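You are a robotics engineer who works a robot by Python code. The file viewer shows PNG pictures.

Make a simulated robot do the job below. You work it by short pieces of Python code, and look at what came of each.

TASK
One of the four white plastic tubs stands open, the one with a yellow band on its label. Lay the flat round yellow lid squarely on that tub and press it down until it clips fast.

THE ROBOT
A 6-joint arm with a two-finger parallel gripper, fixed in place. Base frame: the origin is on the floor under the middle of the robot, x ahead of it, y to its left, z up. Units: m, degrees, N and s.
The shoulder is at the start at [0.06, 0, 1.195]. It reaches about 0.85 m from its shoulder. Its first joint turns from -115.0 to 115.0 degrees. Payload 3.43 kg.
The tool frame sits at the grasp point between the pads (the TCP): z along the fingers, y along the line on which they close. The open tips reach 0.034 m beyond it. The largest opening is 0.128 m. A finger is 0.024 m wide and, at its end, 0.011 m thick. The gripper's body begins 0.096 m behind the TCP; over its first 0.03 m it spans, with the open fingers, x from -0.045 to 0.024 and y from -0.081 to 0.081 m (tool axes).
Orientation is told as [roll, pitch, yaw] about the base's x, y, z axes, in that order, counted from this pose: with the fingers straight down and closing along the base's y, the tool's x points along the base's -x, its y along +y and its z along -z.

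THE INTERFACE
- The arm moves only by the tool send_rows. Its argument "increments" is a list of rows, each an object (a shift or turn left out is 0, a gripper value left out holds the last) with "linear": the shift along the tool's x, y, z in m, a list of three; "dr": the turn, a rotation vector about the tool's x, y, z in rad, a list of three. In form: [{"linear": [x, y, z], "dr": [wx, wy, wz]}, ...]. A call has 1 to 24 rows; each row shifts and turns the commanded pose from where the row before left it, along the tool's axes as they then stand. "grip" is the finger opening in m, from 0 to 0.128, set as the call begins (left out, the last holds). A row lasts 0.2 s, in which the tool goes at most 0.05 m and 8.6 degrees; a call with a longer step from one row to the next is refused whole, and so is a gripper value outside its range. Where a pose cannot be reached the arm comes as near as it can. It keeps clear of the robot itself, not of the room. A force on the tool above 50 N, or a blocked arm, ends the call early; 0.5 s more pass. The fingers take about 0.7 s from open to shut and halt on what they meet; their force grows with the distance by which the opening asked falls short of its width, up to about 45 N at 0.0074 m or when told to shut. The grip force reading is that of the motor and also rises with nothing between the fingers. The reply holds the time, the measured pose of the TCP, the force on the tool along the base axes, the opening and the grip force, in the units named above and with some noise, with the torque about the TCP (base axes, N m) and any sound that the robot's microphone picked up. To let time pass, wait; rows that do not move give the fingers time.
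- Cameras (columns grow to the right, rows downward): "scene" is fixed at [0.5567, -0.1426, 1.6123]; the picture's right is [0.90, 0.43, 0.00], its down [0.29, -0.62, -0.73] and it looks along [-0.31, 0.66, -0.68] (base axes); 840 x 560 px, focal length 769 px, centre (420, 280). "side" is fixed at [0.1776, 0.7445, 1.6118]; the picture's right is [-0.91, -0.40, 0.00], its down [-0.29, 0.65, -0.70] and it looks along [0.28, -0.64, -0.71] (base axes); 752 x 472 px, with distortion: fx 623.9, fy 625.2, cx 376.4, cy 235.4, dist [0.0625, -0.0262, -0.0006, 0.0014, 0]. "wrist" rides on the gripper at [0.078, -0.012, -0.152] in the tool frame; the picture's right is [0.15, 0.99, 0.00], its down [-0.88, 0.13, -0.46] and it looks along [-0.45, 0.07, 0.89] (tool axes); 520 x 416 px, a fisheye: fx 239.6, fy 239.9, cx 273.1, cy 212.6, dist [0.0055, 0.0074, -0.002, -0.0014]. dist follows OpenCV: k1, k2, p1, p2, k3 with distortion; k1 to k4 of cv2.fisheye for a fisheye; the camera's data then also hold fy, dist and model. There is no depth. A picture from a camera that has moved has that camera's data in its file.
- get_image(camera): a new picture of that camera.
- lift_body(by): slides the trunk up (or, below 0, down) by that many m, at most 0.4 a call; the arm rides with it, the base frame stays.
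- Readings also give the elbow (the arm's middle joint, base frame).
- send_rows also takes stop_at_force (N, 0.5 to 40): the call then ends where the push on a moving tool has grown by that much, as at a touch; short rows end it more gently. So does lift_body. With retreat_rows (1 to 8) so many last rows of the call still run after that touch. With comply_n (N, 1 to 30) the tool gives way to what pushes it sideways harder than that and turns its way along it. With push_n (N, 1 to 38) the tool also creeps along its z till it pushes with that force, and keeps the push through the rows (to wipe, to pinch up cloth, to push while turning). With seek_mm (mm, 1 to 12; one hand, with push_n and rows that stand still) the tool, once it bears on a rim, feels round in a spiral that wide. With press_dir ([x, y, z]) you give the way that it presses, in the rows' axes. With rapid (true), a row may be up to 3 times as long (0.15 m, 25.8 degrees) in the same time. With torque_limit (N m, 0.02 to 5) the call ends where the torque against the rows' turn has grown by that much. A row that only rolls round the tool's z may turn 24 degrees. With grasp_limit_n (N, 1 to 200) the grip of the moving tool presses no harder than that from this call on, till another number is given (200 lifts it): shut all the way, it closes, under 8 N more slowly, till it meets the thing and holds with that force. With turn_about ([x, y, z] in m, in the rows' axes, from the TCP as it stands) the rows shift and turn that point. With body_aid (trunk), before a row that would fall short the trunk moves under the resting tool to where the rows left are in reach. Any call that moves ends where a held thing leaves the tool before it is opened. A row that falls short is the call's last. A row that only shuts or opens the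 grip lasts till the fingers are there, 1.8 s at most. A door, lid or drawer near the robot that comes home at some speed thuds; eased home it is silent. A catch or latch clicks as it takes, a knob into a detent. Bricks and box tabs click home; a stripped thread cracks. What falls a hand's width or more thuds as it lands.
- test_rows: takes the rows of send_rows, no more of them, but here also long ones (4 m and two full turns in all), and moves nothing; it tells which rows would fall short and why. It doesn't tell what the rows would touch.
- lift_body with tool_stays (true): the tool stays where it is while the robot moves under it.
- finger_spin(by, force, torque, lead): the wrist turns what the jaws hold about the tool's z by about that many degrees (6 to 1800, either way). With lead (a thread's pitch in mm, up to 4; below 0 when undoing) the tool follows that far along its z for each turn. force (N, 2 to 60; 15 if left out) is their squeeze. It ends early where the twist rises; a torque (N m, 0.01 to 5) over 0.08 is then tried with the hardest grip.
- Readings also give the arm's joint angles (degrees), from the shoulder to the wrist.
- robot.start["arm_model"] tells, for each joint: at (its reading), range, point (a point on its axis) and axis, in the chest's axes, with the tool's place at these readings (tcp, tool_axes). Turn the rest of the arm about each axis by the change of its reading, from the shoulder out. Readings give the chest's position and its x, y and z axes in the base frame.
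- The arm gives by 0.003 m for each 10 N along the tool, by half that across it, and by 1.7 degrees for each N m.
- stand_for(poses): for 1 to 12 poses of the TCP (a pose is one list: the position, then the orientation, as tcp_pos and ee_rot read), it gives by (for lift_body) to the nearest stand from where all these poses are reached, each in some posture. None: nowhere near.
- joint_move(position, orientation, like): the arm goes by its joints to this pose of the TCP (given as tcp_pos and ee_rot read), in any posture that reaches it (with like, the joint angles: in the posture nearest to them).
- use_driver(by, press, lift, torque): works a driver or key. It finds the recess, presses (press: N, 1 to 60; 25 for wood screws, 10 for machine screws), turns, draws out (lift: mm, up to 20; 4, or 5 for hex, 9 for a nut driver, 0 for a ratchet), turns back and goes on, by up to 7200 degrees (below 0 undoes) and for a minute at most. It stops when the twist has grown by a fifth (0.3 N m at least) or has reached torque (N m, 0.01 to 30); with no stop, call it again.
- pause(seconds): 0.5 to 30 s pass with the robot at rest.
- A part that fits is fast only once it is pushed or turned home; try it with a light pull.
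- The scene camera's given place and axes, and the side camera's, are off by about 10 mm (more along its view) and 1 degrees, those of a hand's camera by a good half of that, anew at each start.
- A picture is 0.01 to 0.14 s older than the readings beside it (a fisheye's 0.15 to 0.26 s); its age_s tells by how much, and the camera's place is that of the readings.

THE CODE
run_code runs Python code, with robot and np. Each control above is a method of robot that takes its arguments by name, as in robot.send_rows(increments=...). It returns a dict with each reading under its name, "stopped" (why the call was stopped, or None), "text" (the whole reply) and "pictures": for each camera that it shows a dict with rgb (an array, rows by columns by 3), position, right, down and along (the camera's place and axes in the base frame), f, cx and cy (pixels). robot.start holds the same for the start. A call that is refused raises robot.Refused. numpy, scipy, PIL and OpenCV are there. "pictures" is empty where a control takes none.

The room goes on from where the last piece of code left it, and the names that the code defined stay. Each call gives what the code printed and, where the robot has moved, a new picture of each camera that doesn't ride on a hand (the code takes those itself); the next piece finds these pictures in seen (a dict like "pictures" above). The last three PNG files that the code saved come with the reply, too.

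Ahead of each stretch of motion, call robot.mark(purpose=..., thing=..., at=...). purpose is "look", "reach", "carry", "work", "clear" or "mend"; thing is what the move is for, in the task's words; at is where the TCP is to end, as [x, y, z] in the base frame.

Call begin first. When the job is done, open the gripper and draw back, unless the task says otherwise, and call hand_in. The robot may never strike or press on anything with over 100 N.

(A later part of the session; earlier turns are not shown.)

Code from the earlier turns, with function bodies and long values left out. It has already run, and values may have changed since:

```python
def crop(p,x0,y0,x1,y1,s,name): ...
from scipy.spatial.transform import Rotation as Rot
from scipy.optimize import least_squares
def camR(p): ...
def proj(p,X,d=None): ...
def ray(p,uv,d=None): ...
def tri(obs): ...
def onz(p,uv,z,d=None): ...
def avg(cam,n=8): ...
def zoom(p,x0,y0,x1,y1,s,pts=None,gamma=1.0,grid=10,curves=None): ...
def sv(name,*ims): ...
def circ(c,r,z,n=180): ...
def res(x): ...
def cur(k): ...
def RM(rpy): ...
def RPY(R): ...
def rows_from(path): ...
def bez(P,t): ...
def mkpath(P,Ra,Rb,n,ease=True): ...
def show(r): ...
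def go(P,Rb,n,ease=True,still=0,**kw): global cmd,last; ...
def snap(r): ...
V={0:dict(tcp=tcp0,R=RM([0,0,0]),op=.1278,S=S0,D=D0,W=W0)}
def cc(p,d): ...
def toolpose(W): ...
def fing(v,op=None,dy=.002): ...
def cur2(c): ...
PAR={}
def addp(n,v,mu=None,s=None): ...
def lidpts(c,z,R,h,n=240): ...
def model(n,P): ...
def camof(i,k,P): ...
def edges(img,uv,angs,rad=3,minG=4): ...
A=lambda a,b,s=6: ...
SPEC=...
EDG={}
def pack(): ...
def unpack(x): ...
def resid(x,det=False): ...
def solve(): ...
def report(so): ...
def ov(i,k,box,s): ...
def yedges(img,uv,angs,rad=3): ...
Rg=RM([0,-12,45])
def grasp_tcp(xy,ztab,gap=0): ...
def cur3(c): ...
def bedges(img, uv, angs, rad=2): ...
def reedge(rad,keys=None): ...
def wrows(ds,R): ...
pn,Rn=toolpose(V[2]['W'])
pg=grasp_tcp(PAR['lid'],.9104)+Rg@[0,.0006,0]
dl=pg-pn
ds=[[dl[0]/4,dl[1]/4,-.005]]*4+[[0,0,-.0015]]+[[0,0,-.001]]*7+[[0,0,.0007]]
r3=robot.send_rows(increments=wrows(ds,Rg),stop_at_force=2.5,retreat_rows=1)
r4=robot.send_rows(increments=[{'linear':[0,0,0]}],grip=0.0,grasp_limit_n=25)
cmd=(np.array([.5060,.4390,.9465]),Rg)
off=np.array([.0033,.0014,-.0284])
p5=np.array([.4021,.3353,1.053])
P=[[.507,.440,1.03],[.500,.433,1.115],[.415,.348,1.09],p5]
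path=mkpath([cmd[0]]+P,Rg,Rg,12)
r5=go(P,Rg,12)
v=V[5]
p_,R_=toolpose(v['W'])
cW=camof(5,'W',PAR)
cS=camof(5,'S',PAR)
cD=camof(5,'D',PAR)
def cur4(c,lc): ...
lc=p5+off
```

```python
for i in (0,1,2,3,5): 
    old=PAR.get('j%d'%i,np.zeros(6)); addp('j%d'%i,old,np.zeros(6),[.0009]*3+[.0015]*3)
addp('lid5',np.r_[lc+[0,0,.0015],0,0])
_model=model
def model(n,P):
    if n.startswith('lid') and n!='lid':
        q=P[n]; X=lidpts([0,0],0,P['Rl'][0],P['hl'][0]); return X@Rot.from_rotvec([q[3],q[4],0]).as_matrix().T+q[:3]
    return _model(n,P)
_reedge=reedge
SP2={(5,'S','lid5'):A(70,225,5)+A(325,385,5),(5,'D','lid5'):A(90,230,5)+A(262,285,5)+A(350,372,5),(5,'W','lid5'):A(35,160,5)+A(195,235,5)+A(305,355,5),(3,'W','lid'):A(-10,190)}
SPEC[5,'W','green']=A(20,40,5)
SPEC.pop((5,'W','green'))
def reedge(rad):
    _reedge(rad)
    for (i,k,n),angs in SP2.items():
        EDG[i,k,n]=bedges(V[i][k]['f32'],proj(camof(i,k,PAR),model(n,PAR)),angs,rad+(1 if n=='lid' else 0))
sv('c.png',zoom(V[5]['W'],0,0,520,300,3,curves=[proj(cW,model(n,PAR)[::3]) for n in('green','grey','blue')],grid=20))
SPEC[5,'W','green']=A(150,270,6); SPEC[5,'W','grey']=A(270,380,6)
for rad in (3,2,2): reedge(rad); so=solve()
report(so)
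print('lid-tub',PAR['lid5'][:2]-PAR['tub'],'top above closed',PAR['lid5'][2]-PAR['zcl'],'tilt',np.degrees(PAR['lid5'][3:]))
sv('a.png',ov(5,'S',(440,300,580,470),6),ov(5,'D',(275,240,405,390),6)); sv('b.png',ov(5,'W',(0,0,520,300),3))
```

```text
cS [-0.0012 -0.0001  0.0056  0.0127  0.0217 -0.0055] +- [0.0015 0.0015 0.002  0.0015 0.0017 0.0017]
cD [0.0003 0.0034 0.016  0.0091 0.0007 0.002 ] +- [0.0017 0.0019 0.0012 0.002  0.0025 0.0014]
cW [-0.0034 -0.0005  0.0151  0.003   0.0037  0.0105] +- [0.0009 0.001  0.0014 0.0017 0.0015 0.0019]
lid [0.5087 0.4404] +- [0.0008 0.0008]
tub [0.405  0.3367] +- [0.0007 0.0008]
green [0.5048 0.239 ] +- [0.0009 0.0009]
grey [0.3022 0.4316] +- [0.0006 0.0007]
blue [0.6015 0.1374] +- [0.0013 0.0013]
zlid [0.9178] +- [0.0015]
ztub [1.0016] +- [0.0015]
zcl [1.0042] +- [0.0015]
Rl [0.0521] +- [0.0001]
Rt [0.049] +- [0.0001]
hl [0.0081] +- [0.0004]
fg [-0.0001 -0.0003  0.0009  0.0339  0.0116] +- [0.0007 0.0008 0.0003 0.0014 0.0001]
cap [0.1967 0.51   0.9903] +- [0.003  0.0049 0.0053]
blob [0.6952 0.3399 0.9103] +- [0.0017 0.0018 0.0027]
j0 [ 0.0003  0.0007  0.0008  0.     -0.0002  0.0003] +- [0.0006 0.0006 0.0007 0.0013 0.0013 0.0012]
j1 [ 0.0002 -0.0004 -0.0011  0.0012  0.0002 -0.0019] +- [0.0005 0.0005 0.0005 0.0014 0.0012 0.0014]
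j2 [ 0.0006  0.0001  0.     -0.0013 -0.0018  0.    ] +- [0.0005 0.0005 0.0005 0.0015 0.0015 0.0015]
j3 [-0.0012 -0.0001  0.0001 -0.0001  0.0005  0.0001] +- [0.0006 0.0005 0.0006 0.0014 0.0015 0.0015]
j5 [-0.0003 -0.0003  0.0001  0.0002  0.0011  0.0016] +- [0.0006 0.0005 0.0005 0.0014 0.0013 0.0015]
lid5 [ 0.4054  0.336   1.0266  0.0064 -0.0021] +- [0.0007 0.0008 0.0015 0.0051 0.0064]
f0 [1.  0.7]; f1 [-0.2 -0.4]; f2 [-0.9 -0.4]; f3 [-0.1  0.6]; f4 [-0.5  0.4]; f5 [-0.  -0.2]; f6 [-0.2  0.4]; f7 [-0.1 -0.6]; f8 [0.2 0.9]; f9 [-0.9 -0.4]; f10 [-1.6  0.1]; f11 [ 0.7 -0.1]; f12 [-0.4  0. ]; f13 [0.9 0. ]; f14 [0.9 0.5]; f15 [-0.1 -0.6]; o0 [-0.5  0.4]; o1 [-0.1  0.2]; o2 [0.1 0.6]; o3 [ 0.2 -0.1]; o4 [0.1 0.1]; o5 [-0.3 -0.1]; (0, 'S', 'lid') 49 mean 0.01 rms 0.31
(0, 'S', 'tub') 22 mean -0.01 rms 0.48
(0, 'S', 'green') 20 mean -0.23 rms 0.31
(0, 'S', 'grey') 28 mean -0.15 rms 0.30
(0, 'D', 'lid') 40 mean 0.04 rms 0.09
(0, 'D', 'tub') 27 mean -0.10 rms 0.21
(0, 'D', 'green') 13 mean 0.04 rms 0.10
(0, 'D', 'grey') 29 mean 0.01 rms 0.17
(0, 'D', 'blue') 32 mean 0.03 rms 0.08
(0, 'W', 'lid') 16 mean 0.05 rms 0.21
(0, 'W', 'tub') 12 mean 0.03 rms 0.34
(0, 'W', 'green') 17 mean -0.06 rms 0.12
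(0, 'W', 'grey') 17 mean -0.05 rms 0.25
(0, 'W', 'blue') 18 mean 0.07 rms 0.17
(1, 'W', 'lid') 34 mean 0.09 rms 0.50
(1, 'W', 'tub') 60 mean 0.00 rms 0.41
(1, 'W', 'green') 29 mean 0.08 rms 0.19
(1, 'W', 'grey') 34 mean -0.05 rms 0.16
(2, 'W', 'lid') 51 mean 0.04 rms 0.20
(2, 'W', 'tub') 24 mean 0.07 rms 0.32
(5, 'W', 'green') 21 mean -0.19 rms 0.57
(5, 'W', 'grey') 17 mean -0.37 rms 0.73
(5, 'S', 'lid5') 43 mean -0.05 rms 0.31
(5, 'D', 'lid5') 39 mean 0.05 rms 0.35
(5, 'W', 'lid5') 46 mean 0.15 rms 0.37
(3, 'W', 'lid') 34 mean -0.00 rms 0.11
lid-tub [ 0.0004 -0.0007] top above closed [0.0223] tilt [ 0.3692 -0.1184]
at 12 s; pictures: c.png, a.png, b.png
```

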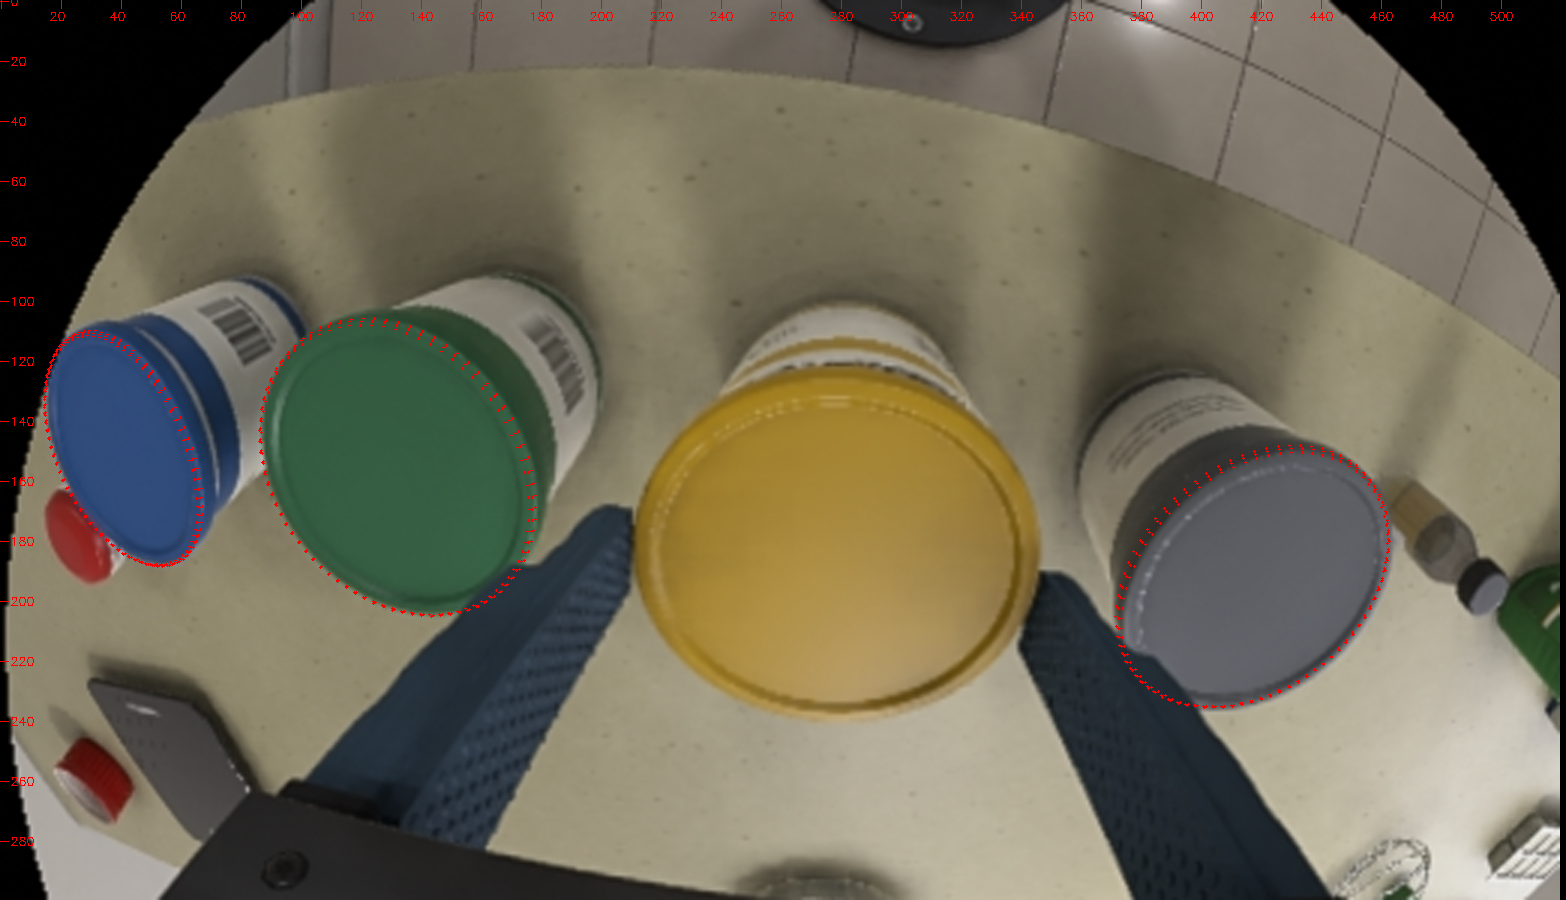

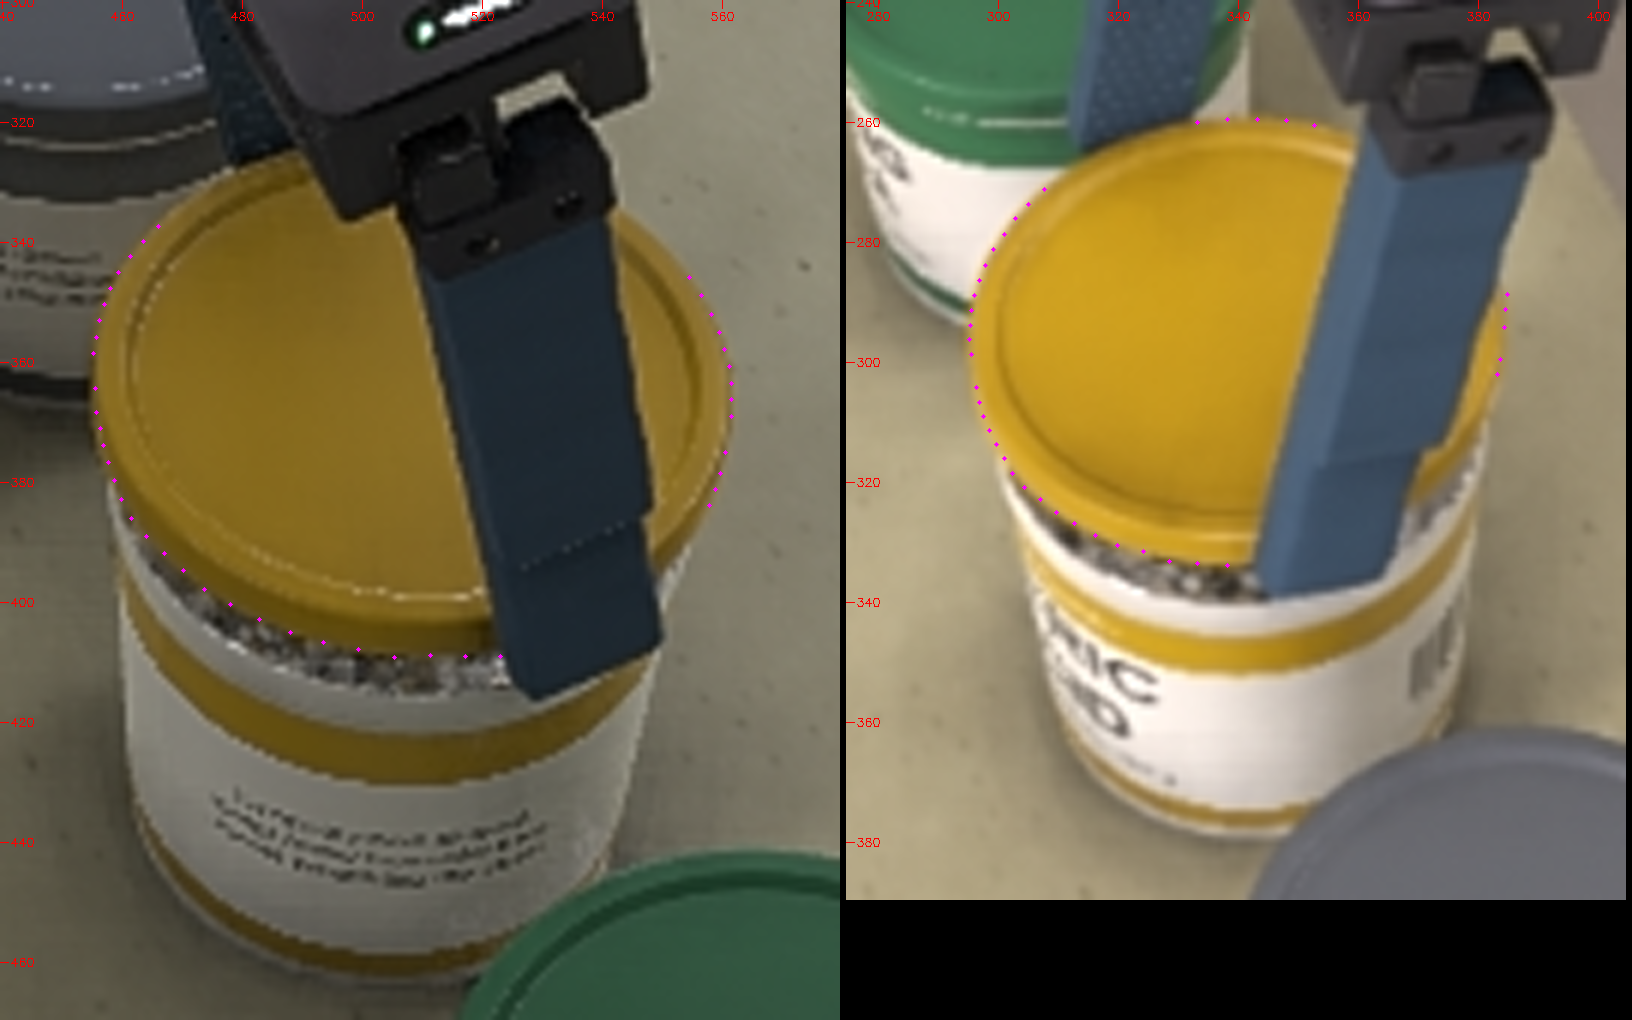

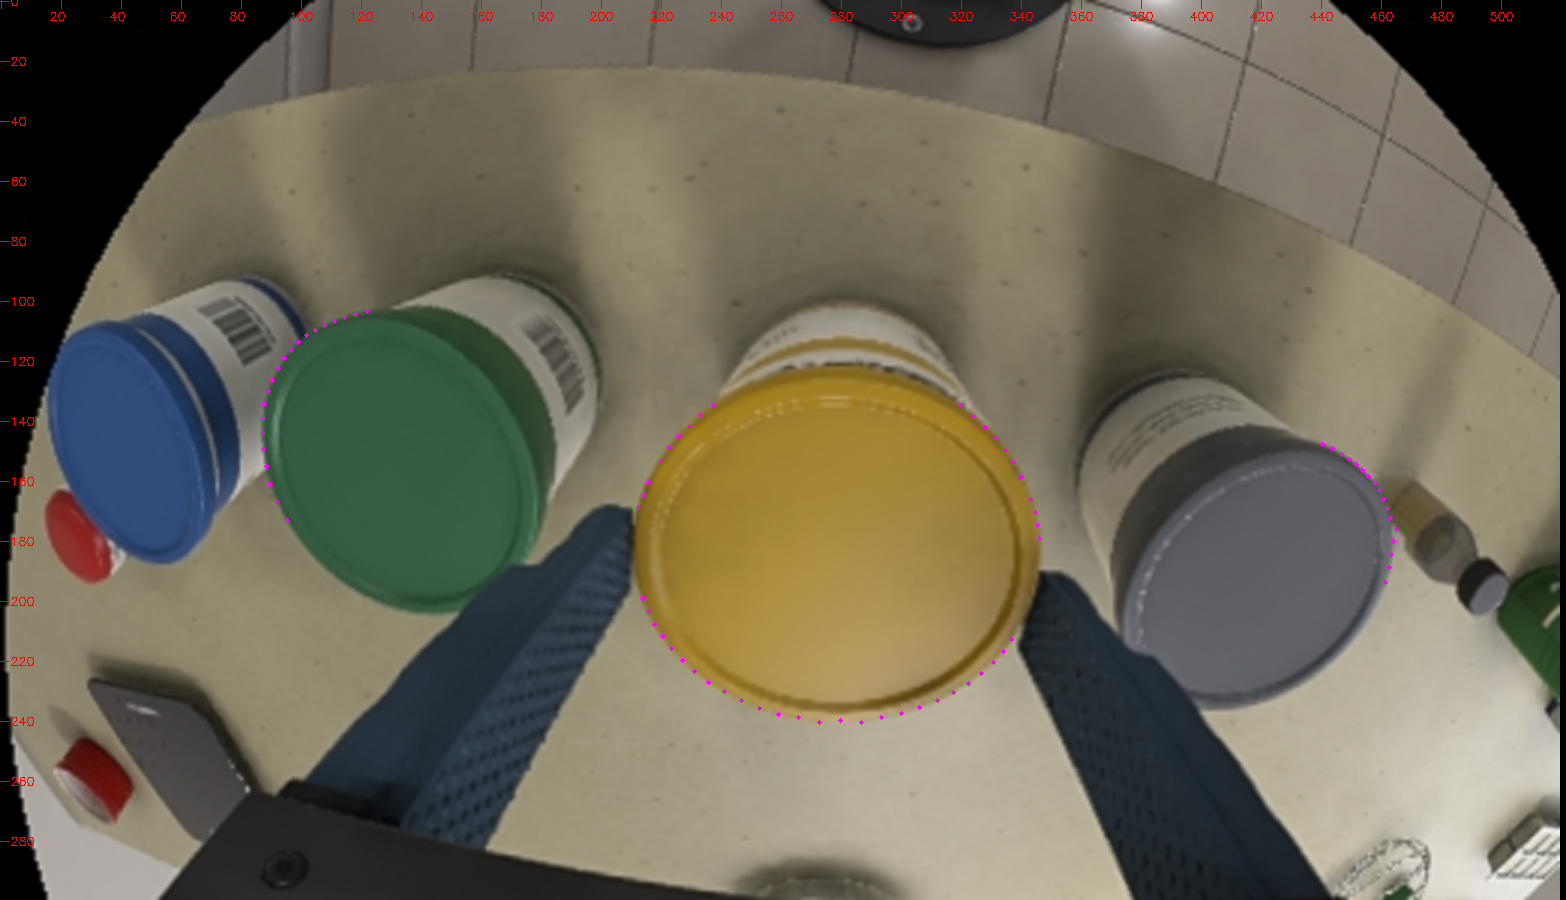

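```python
ds=[[-.0004/3,.0007/3,-.0045]]*3+[[0,0,-.0015]]+[[0,0,-.001]]*10
robot.mark(purpose='carry',thing='the flat round yellow lid',at=[.4025,.336,1.035])
r6=robot.send_rows(increments=wrows(ds,Rg),stop_at_force=4); show(r6)
def measure(i,r,guess):
    V[i]=snap(r); v=V[i]; p_,R_=toolpose(v['W']); print('tool',p_,RPY(R_))
    n='lid%d'%i; P=dict(PAR); P[n]=np.r_[guess,0,0]
    sp={'S':A(70,225,5)+A(325,385,5),'D':A(90,230,5)+A(262,285,5)+A(350,372,5)}
    for rad in (4,2,2):
        E_={k:bedges(v[k]['f32'],proj(camof(i,k,P),model(n,P)),a,rad) for k,a in sp.items()}
        def f(q):
            P[n]=q; return np.concatenate([((proj(camof(i,k,P),model(n,P))@e[:,2:].T).max(0)-(e[:,:2]*e[:,2:]).sum(1)) for k,e in E_.items()])
        s=least_squares(f,P[n],x_scale=.003,loss='soft_l1',f_scale=.5); P[n]=s.x
    q=P[n]; print('lid-tub mm',(q[:2]-PAR['tub'])*1e3,'top above closed mm',(q[2]-PAR['zcl'])*1e3,'tilt',np.degrees(q[3:]),'rms',np.sqrt((s.fun**2).mean()))
    return q
print('check on view 5'); 
q6=measure(6,r6,np.r_[PAR['tub'],r6['tcp_pos'][2]-.028])
v=V[6]
sv('a.png',zoom(v['S'],440,310,580,480,6,None,.8),zoom(v['D'],275,250,405,400,6,None,1))
sv('c.png',zoom(v['W'],160,80,400,280,5,None,grid=20))
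```

```text
{'stopped': "stopped in row 7: the force on the tool changed by as much as was asked; the commanded pose now lies on the row's line, as far along as the tool got", 'clock': 13.5, 'tcp_pos': [0.4014, 0.3365, 1.0383], 'ee_rot': [0.0, -12.1, 45.0], 'contact_force': [0.6, 0.6, 0.8], 'wrist_torque': [0.0, -0.05, 0.0], 'opening': 0.1053, 'grasp_force': 21.3}
['joint angles: [-44.5, 27.1, 0.0, 101.0, 0.2, 39.9, -0.6]', 'elbow: [0.1779, 0.1165, 1.4427]', "joints allow a turn about the tool's z of: [170.0, -170.0]", 'trunk travel left (down, up): [-0.875, 0.115]', 'chest position: [0.0009, -0.0001, 1.1952]', "stopped in row 7: the force on the tool changed by as much as was asked; the commanded pose now lies on the row's line, as far along as the tool got"]
check on view 5
tool [0.402  0.3367 1.0384] [ -0.1504 -11.9615  44.9003]
lid-tub mm [-1.0763  0.5673] top above closed mm [6.4137] tilt [0.5118 0.1629] rms 0.2731347690671626
at 13 s; pictures: scene, side, a.png, c.png
```

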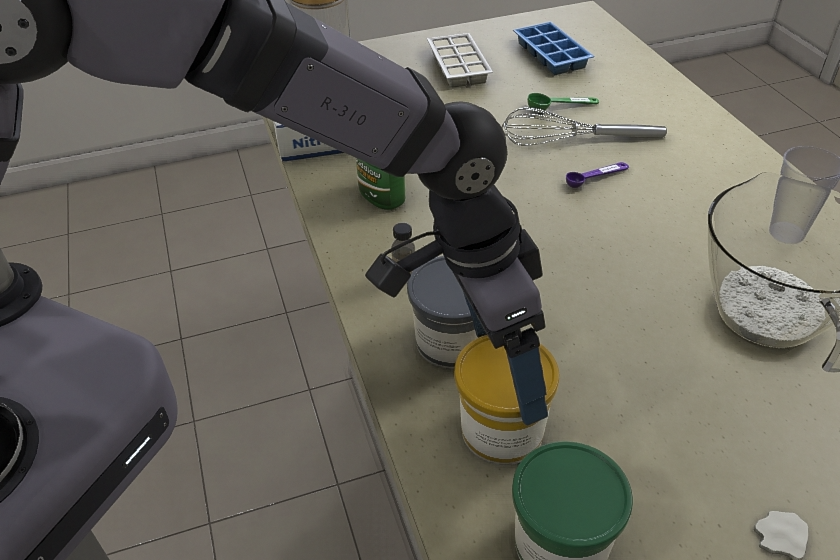

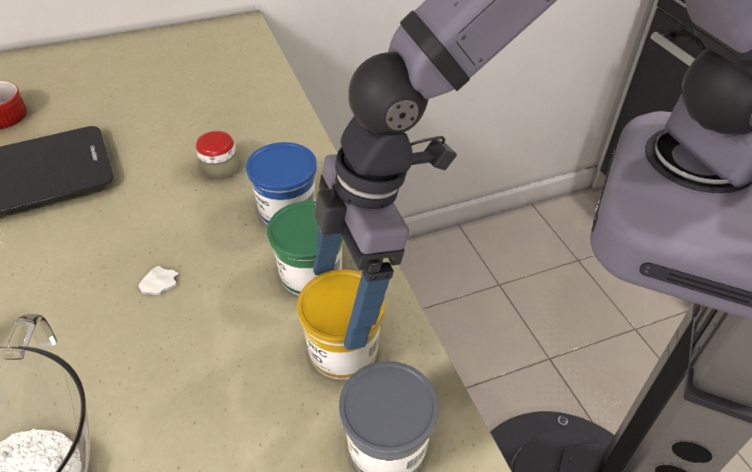

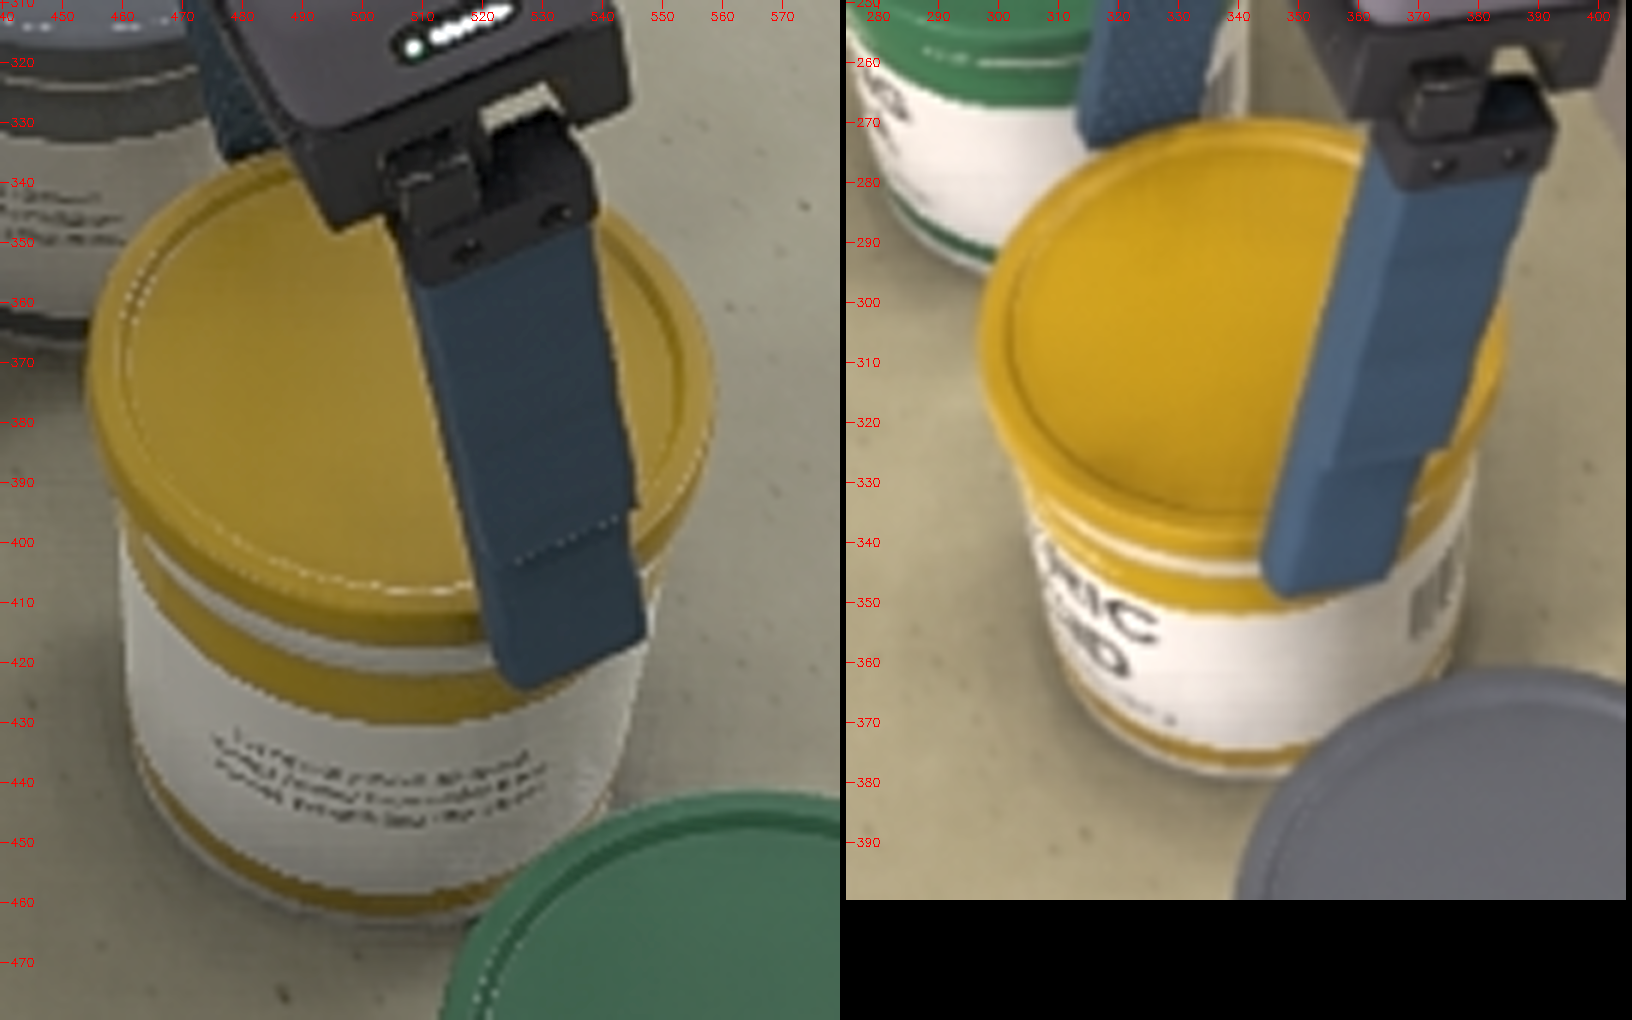

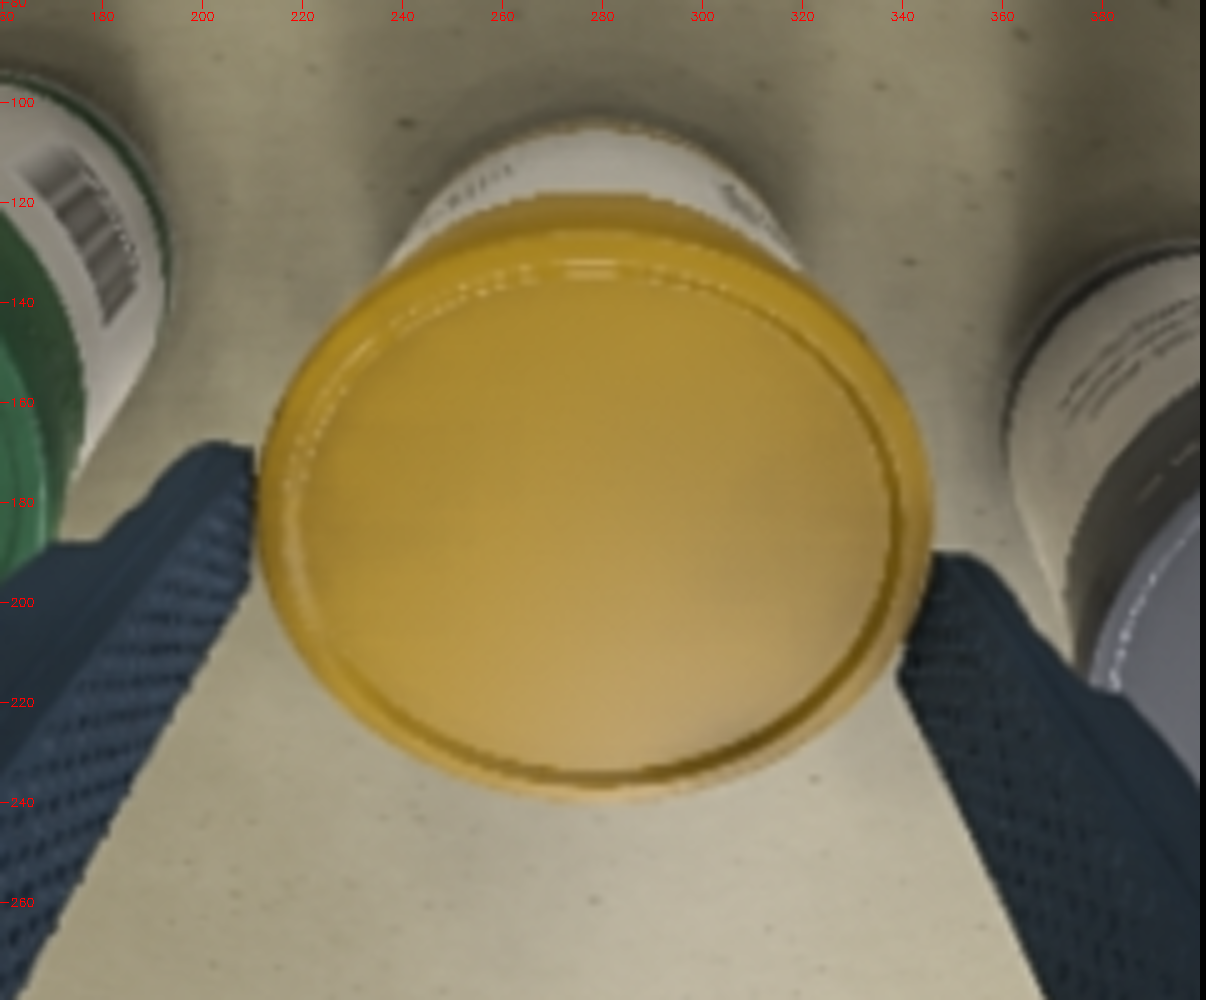

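```python
addp('j6',np.zeros(6),np.zeros(6),[.0009]*3+[.0015]*3)
addp('lid6',q6); addp('band',[.047,.982]); addp('band2',[.0415,.918])
_model2=model
def model(n,P):
    if n in('band','band2'): return circ(P['tub'],P[n][0],P[n][1],240)
    return _model2(n,P)
sv('a.png',*[zoom(V[6][k],*b,6,None,.8,curves=[proj(camof(6,k,PAR),model(n,PAR)[::2]) for n in('band','band2')]) for k,b in(('S',(440,340,580,480)),('D',(275,270,405,400)))])
sv('c.png',*[zoom(V[i]['W'],220,90,340,170,7,None,1,curves=[proj(camof(i,'W',PAR),model(n,PAR)[::2]) for n in('band','band2')]) for i in(5,6)])
```

```text
at 13 s; pictures: a.png, c.png
```

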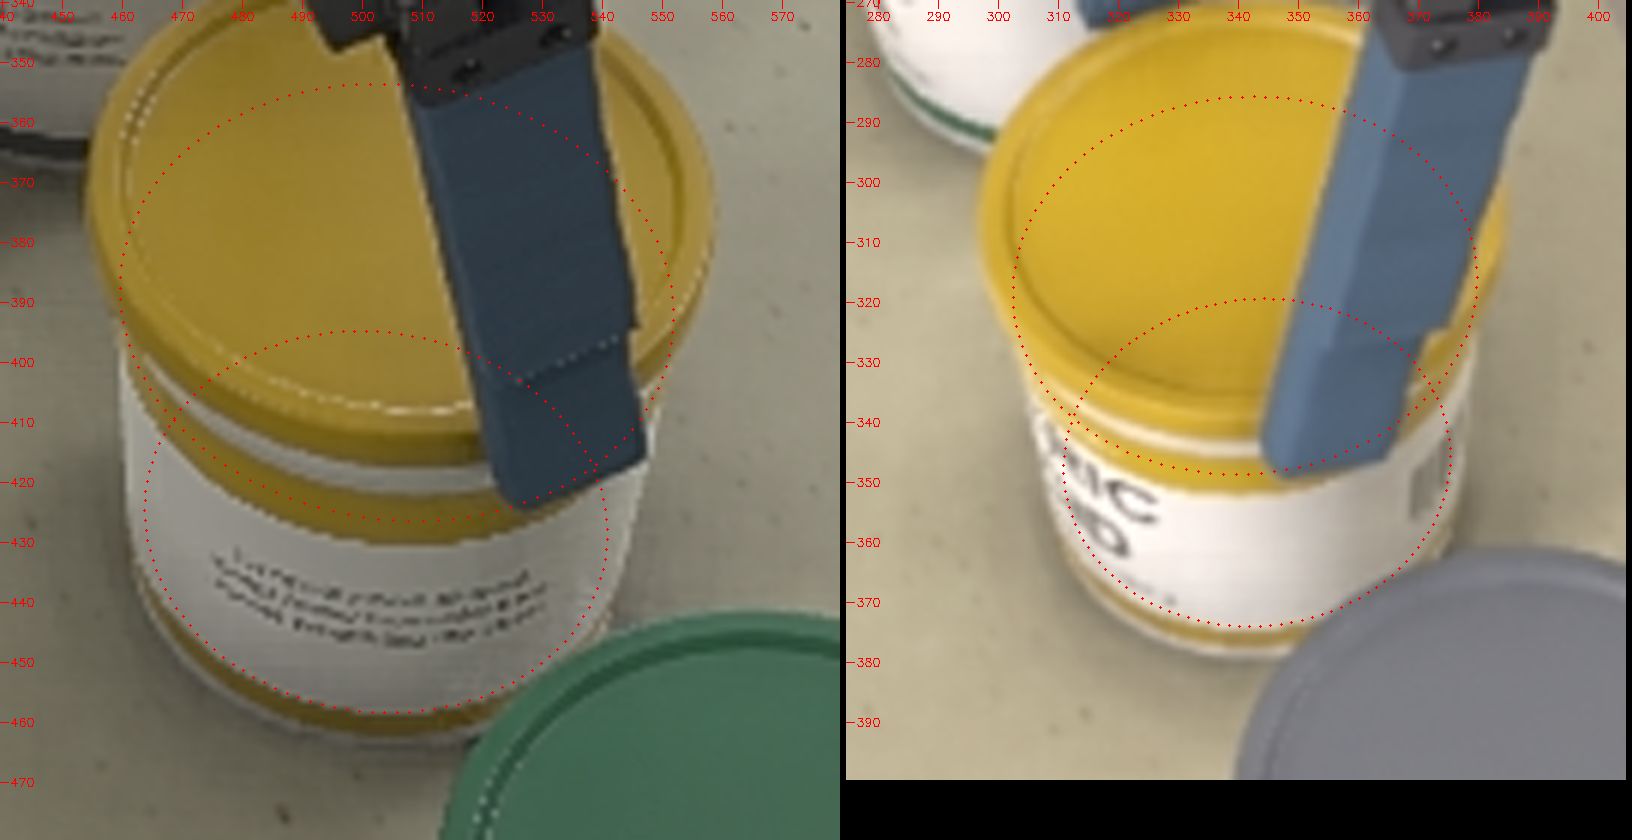

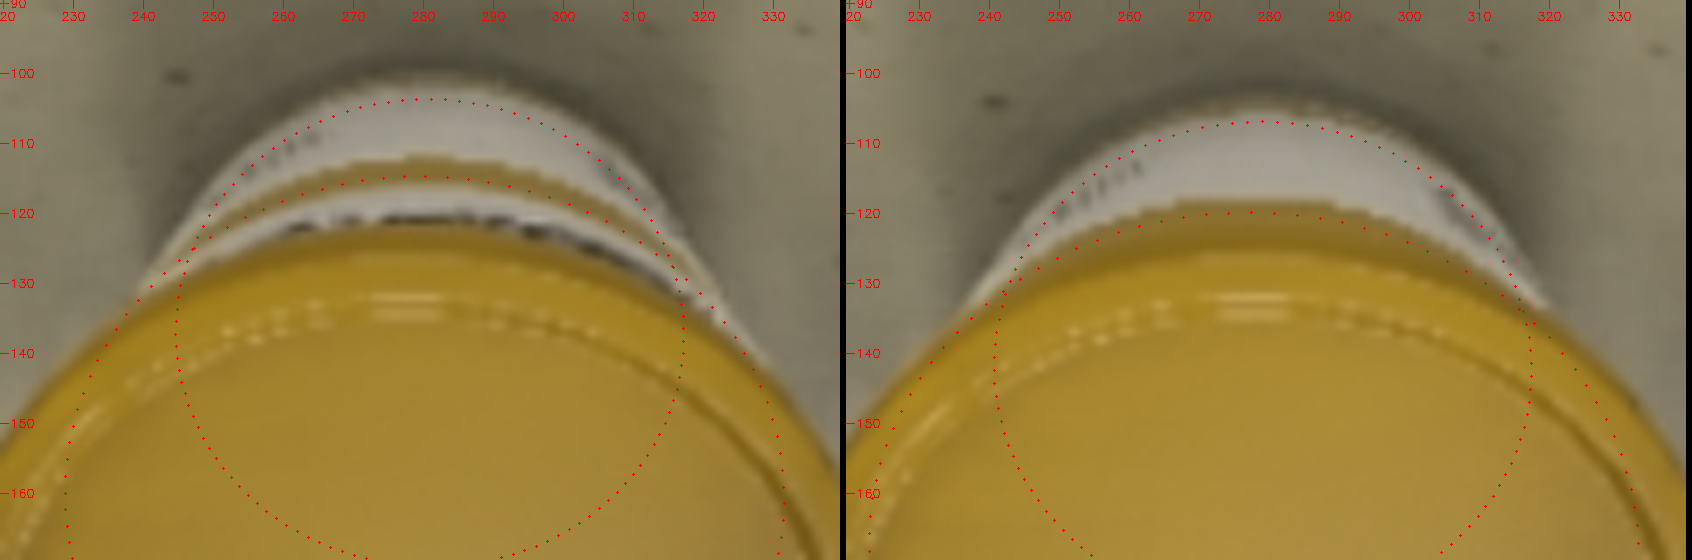

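```python
PAR['band']=np.array([.0475,.977]); PAR['band2']=np.array([.043,.918])
SP2.update({(6,'S','lid6'):A(75,135,5)+A(170,225,5)+A(325,385,5),(6,'D','lid6'):A(90,120,5)+A(165,230,5)+A(262,285,5)+A(350,372,5),(6,'W','lid6'):A(35,160,5)+A(195,228,5)+A(312,355,5),
 (0,'S','band'):A(35,155,5),(0,'D','band'):A(30,145,5),(6,'S','band'):A(75,150,5),(6,'D','band'):A(90,140,5),(5,'W','band'):A(235,310,3),(6,'W','band'):A(235,308,3)})
SPEC[5,'W','green']=A(95,200,6); SPEC[5,'W','grey']=A(-10,85,6)
SPEC[6,'W','green']=A(100,200,6); SPEC[6,'W','grey']=A(-10,75,6)
SPEC[5,'W','band2']=A(225,320,4); SPEC[6,'W','band2']=A(225,320,4); SPEC[0,'S','band2']=A(70,150,5); SPEC[0,'D','band2']=A(75,140,5)
for rad in (3,2,1.5): reedge(rad); so=solve()
report(so)
for n in('lid5','lid6'): print('lid-tub',(PAR[n][:2]-PAR['tub'])*1e3,'top above closed',PAR[n][2]-PAR['zcl'],'tilt',np.degrees(PAR[n][3:]))
sv('a.png',ov(6,'S',(440,310,580,470),6),ov(6,'D',(275,250,405,390),6)); sv('b.png',ov(6,'W',(60,80,480,270),4))
```

```text
cS [-0.001   0.0007  0.0049  0.0119  0.0217 -0.005 ] +- [0.0014 0.0015 0.002  0.0014 0.0016 0.0017]
cD [0.0005 0.0038 0.016  0.0084 0.0013 0.0017] +- [0.0016 0.0018 0.0012 0.0019 0.0024 0.0013]
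cW [-0.0037 -0.0006  0.0148  0.0042  0.0036  0.0107] +- [0.0009 0.001  0.0013 0.0016 0.0014 0.0017]
lid [0.509  0.4404] +- [0.0008 0.0008]
tub [0.4052 0.3367] +- [0.0007 0.0008]
green [0.5053 0.2388] +- [0.0009 0.0009]
grey [0.3025 0.4316] +- [0.0006 0.0007]
blue [0.602  0.1371] +- [0.0012 0.0013]
zlid [0.9181] +- [0.0015]
ztub [1.0017] +- [0.0015]
zcl [1.0044] +- [0.0015]
Rl [0.052] +- [0.0001]
Rt [0.049] +- [0.0001]
hl [0.0083] +- [0.0003]
fg [-0.0003 -0.0005  0.001   0.034   0.0116] +- [0.0007 0.0008 0.0003 0.0014 0.0001]
cap [0.1968 0.51   0.9903] +- [0.003  0.0049 0.0053]
blob [0.6956 0.3398 0.9105] +- [0.0016 0.0018 0.0027]
j0 [ 0.0003  0.0007  0.0009 -0.0003 -0.0003  0.0002] +- [0.0005 0.0005 0.0007 0.0012 0.0012 0.0012]
j1 [ 0.0004 -0.0003 -0.0009  0.0007  0.0007 -0.0019] +- [0.0005 0.0005 0.0005 0.0013 0.0011 0.0013]
j2 [ 0.0007  0.0004  0.0004 -0.0018 -0.0012 -0.0002] +- [0.0005 0.0005 0.0005 0.0016 0.0013 0.0015]
j3 [-0.0012  0.0001  0.0003  0.      0.0005  0.0001] +- [0.0005 0.0005 0.0006 0.0014 0.0015 0.0015]
j5 [-0.0003 -0.0004 -0.0001  0.0012  0.0012  0.0018] +- [0.0005 0.0005 0.0005 0.0015 0.0014 0.0014]
lid5 [ 0.4056  0.3359  1.0268  0.0091 -0.0064] +- [0.0007 0.0008 0.0014 0.0045 0.0062]
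j6 [-0.0002 -0.0005 -0.0005  0.0001 -0.0008  0.0003] +- [0.0005 0.0005 0.0005 0.0014 0.0013 0.0012]
lid6 [ 0.4043  0.3371  1.0105 -0.0004  0.0058] +- [0.0007 0.0008 0.0015 0.0046 0.0064]
band [0.0477 0.9761] +- [0.0002 0.0015]
band2 [0.0448 0.9225] +- [0.0003 0.0016]
f0 [0.9 0.6]; f1 [-0.  -0.4]; f2 [-0.8 -0.4]; f3 [-0.   0.5]; f4 [-0.3  0.2]; f5 [-0.  -0.1]; f6 [-0.2  0.5]; f7 [-0.1 -0.5]; f8 [0.2 0.9]; f9 [-1.  -0.3]; f10 [-1.6  0.2]; f11 [ 0.6 -0. ]; f12 [-0.4  0.1]; f13 [0.7 0.2]; f14 [0.8 0.6]; f15 [-0.1 -0.4]; o0 [-0.4  0.4]; o1 [-0.1  0.1]; o2 [0.1 0.6]; o3 [ 0.2 -0.1]; o4 [0.1 0.1]; o5 [-0.4 -0.1]; (0, 'S', 'lid') 49 mean -0.02 rms 0.32
(0, 'S', 'tub') 22 mean 0.04 rms 0.52
(0, 'S', 'green') 20 mean -0.21 rms 0.29
(0, 'S', 'grey') 28 mean -0.16 rms 0.29
(0, 'D', 'lid') 40 mean 0.04 rms 0.09
(0, 'D', 'tub') 27 mean -0.12 rms 0.22
(0, 'D', 'green') 13 mean -0.01 rms 0.06
(0, 'D', 'grey') 29 mean -0.00 rms 0.17
(0, 'D', 'blue') 32 mean 0.02 rms 0.07
(0, 'W', 'lid') 16 mean 0.02 rms 0.20
(0, 'W', 'tub') 12 mean 0.02 rms 0.37
(0, 'W', 'green') 17 mean -0.06 rms 0.12
(0, 'W', 'grey') 17 mean -0.05 rms 0.27
(0, 'W', 'blue') 18 mean 0.05 rms 0.15
(1, 'W', 'lid') 34 mean 0.04 rms 0.48
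(1, 'W', 'tub') 60 mean -0.02 rms 0.35
(1, 'W', 'green') 29 mean 0.07 rms 0.15
(1, 'W', 'grey') 34 mean -0.06 rms 0.18
(2, 'W', 'lid') 51 mean 0.04 rms 0.21
(2, 'W', 'tub') 24 mean 0.08 rms 0.33
(5, 'W', 'green') 18 mean 0.13 rms 0.21
(5, 'W', 'grey') 16 mean 0.01 rms 0.31
(5, 'S', 'lid5') 43 mean -0.08 rms 0.32
(5, 'D', 'lid5') 39 mean 0.02 rms 0.36
(5, 'W', 'lid5') 46 mean 0.04 rms 0.31
(3, 'W', 'lid') 34 mean -0.01 rms 0.12
(6, 'W', 'green') 17 mean -0.05 rms 0.25
(6, 'W', 'grey') 15 mean -0.02 rms 0.38
(5, 'W', 'band2') 24 mean -0.00 rms 0.30
(6, 'W', 'band2') 24 mean 0.04 rms 0.27
(0, 'S', 'band2') 17 mean -0.02 rms 0.15
(0, 'D', 'band2') 14 mean -0.04 rms 0.13
(6, 'S', 'lid6') 37 mean 0.01 rms 0.19
(6, 'D', 'lid6') 30 mean 0.06 rms 0.28
(6, 'W', 'lid6') 42 mean 0.07 rms 0.21
(0, 'S', 'band') 25 mean 0.08 rms 0.18
(0, 'D', 'band') 24 mean 0.02 rms 0.13
(6, 'S', 'band') 16 mean 0.03 rms 0.15
(6, 'D', 'band') 11 mean -0.04 rms 0.11
(5, 'W', 'band') 26 mean -0.15 rms 0.20
(6, 'W', 'band') 25 mean 0.06 rms 0.22
lid-tub [ 0.4049 -0.8645] top above closed [0.0224] tilt [ 0.5189 -0.3668]
lid-tub [-0.9171  0.3597] top above closed [0.0061] tilt [-0.023   0.3338]
at 13 s; pictures: a.png, b.png
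```

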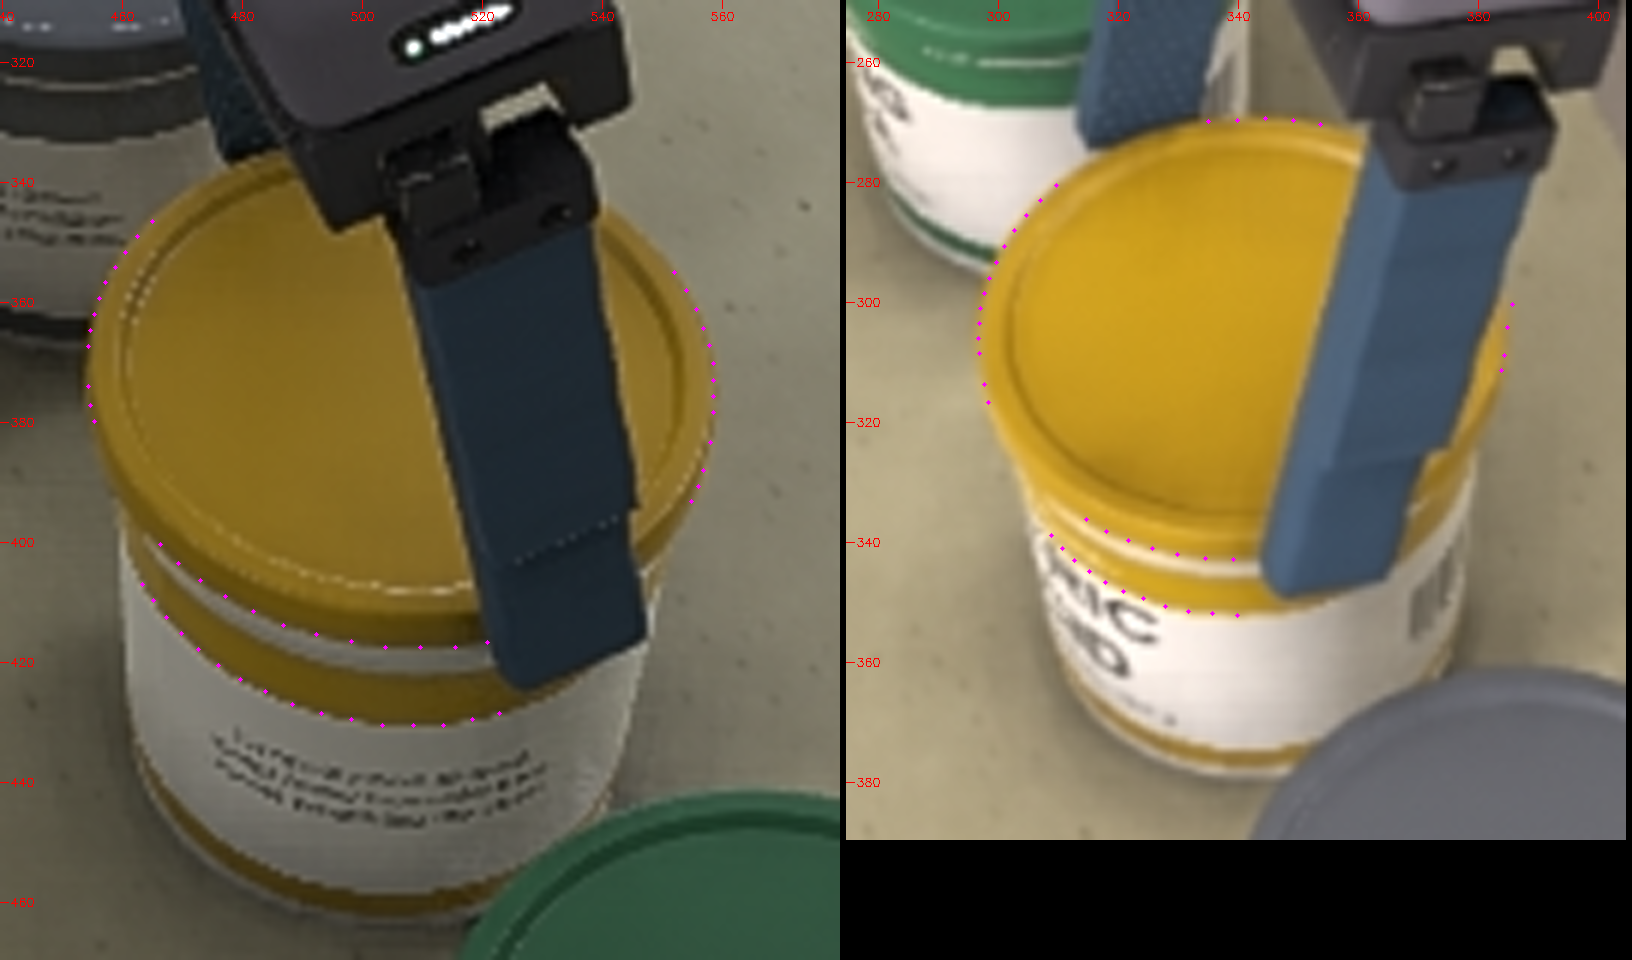

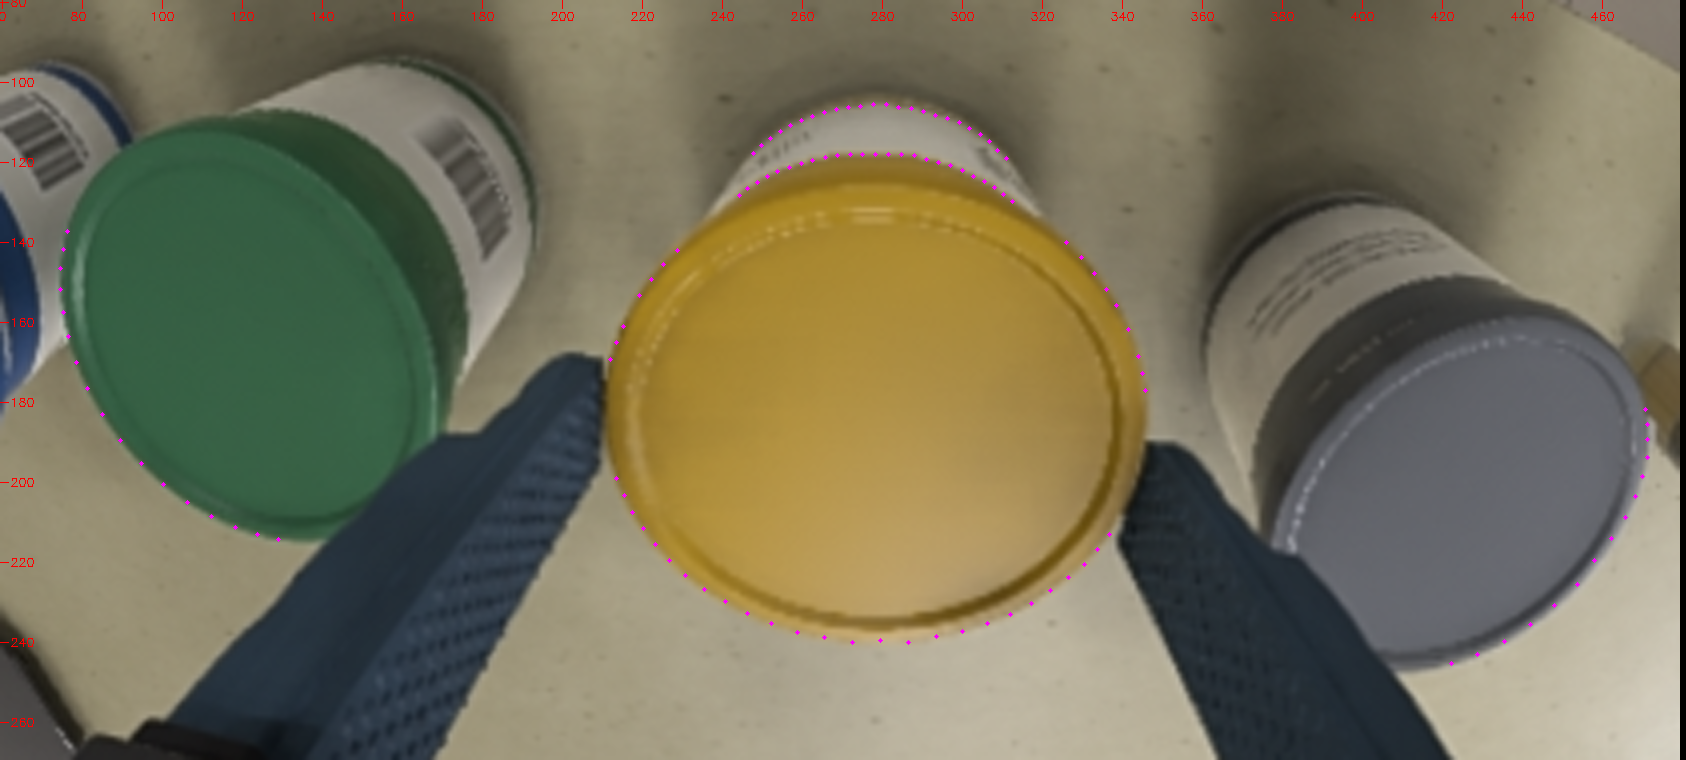

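```python
ds=[[.0008,-.00035,0]]+[[0,0,-.001]]*3+[[.00005,.00005,-.001]]*13
robot.mark(purpose='work',thing='the flat round yellow lid',at=[.4027,.336,1.032])
r7=robot.send_rows(increments=wrows(ds,Rg),stop_at_force=30); show(r7)
q7=measure(7,r7,np.r_[PAR['tub'],1.0065])
v=V[7]
sv('a.png',zoom(v['S'],440,310,580,480,6,None,.8),zoom(v['D'],275,250,405,400,6,None,1))
sv('c.png',zoom(v['W'],160,80,400,280,5,None,grid=20))
```

```text
{'stopped': None, 'clock': 17.1, 'tcp_pos': [0.4013, 0.3349, 1.0326], 'ee_rot': [0.1, -12.5, 45.0], 'contact_force': [-3.5, -3.1, 20.1], 'wrist_torque': [-0.07, 0.07, 0.02], 'opening': 0.1053, 'grasp_force': 22.1}
['joint angles: [-44.3, 28.0, 0.0, 101.1, 0.3, 38.6, -0.8]', 'elbow: [0.1827, 0.1202, 1.4397]', "joints allow a turn about the tool's z of: [170.0, -170.0]", 'trunk travel left (down, up): [-0.875, 0.115]', 'chest position: [-0.0017, -0.0026, 1.1943]', 'heard: snap']
tool [0.4031 0.3366 1.0329] [ -0.0652 -12.4496  44.9673]
lid-tub mm [-1.1117  2.4193] top above closed mm [0.2049] tilt [-3.4416 -2.7906] rms 0.530605077973675
at 17 s; pictures: scene, side, a.png, c.png
```

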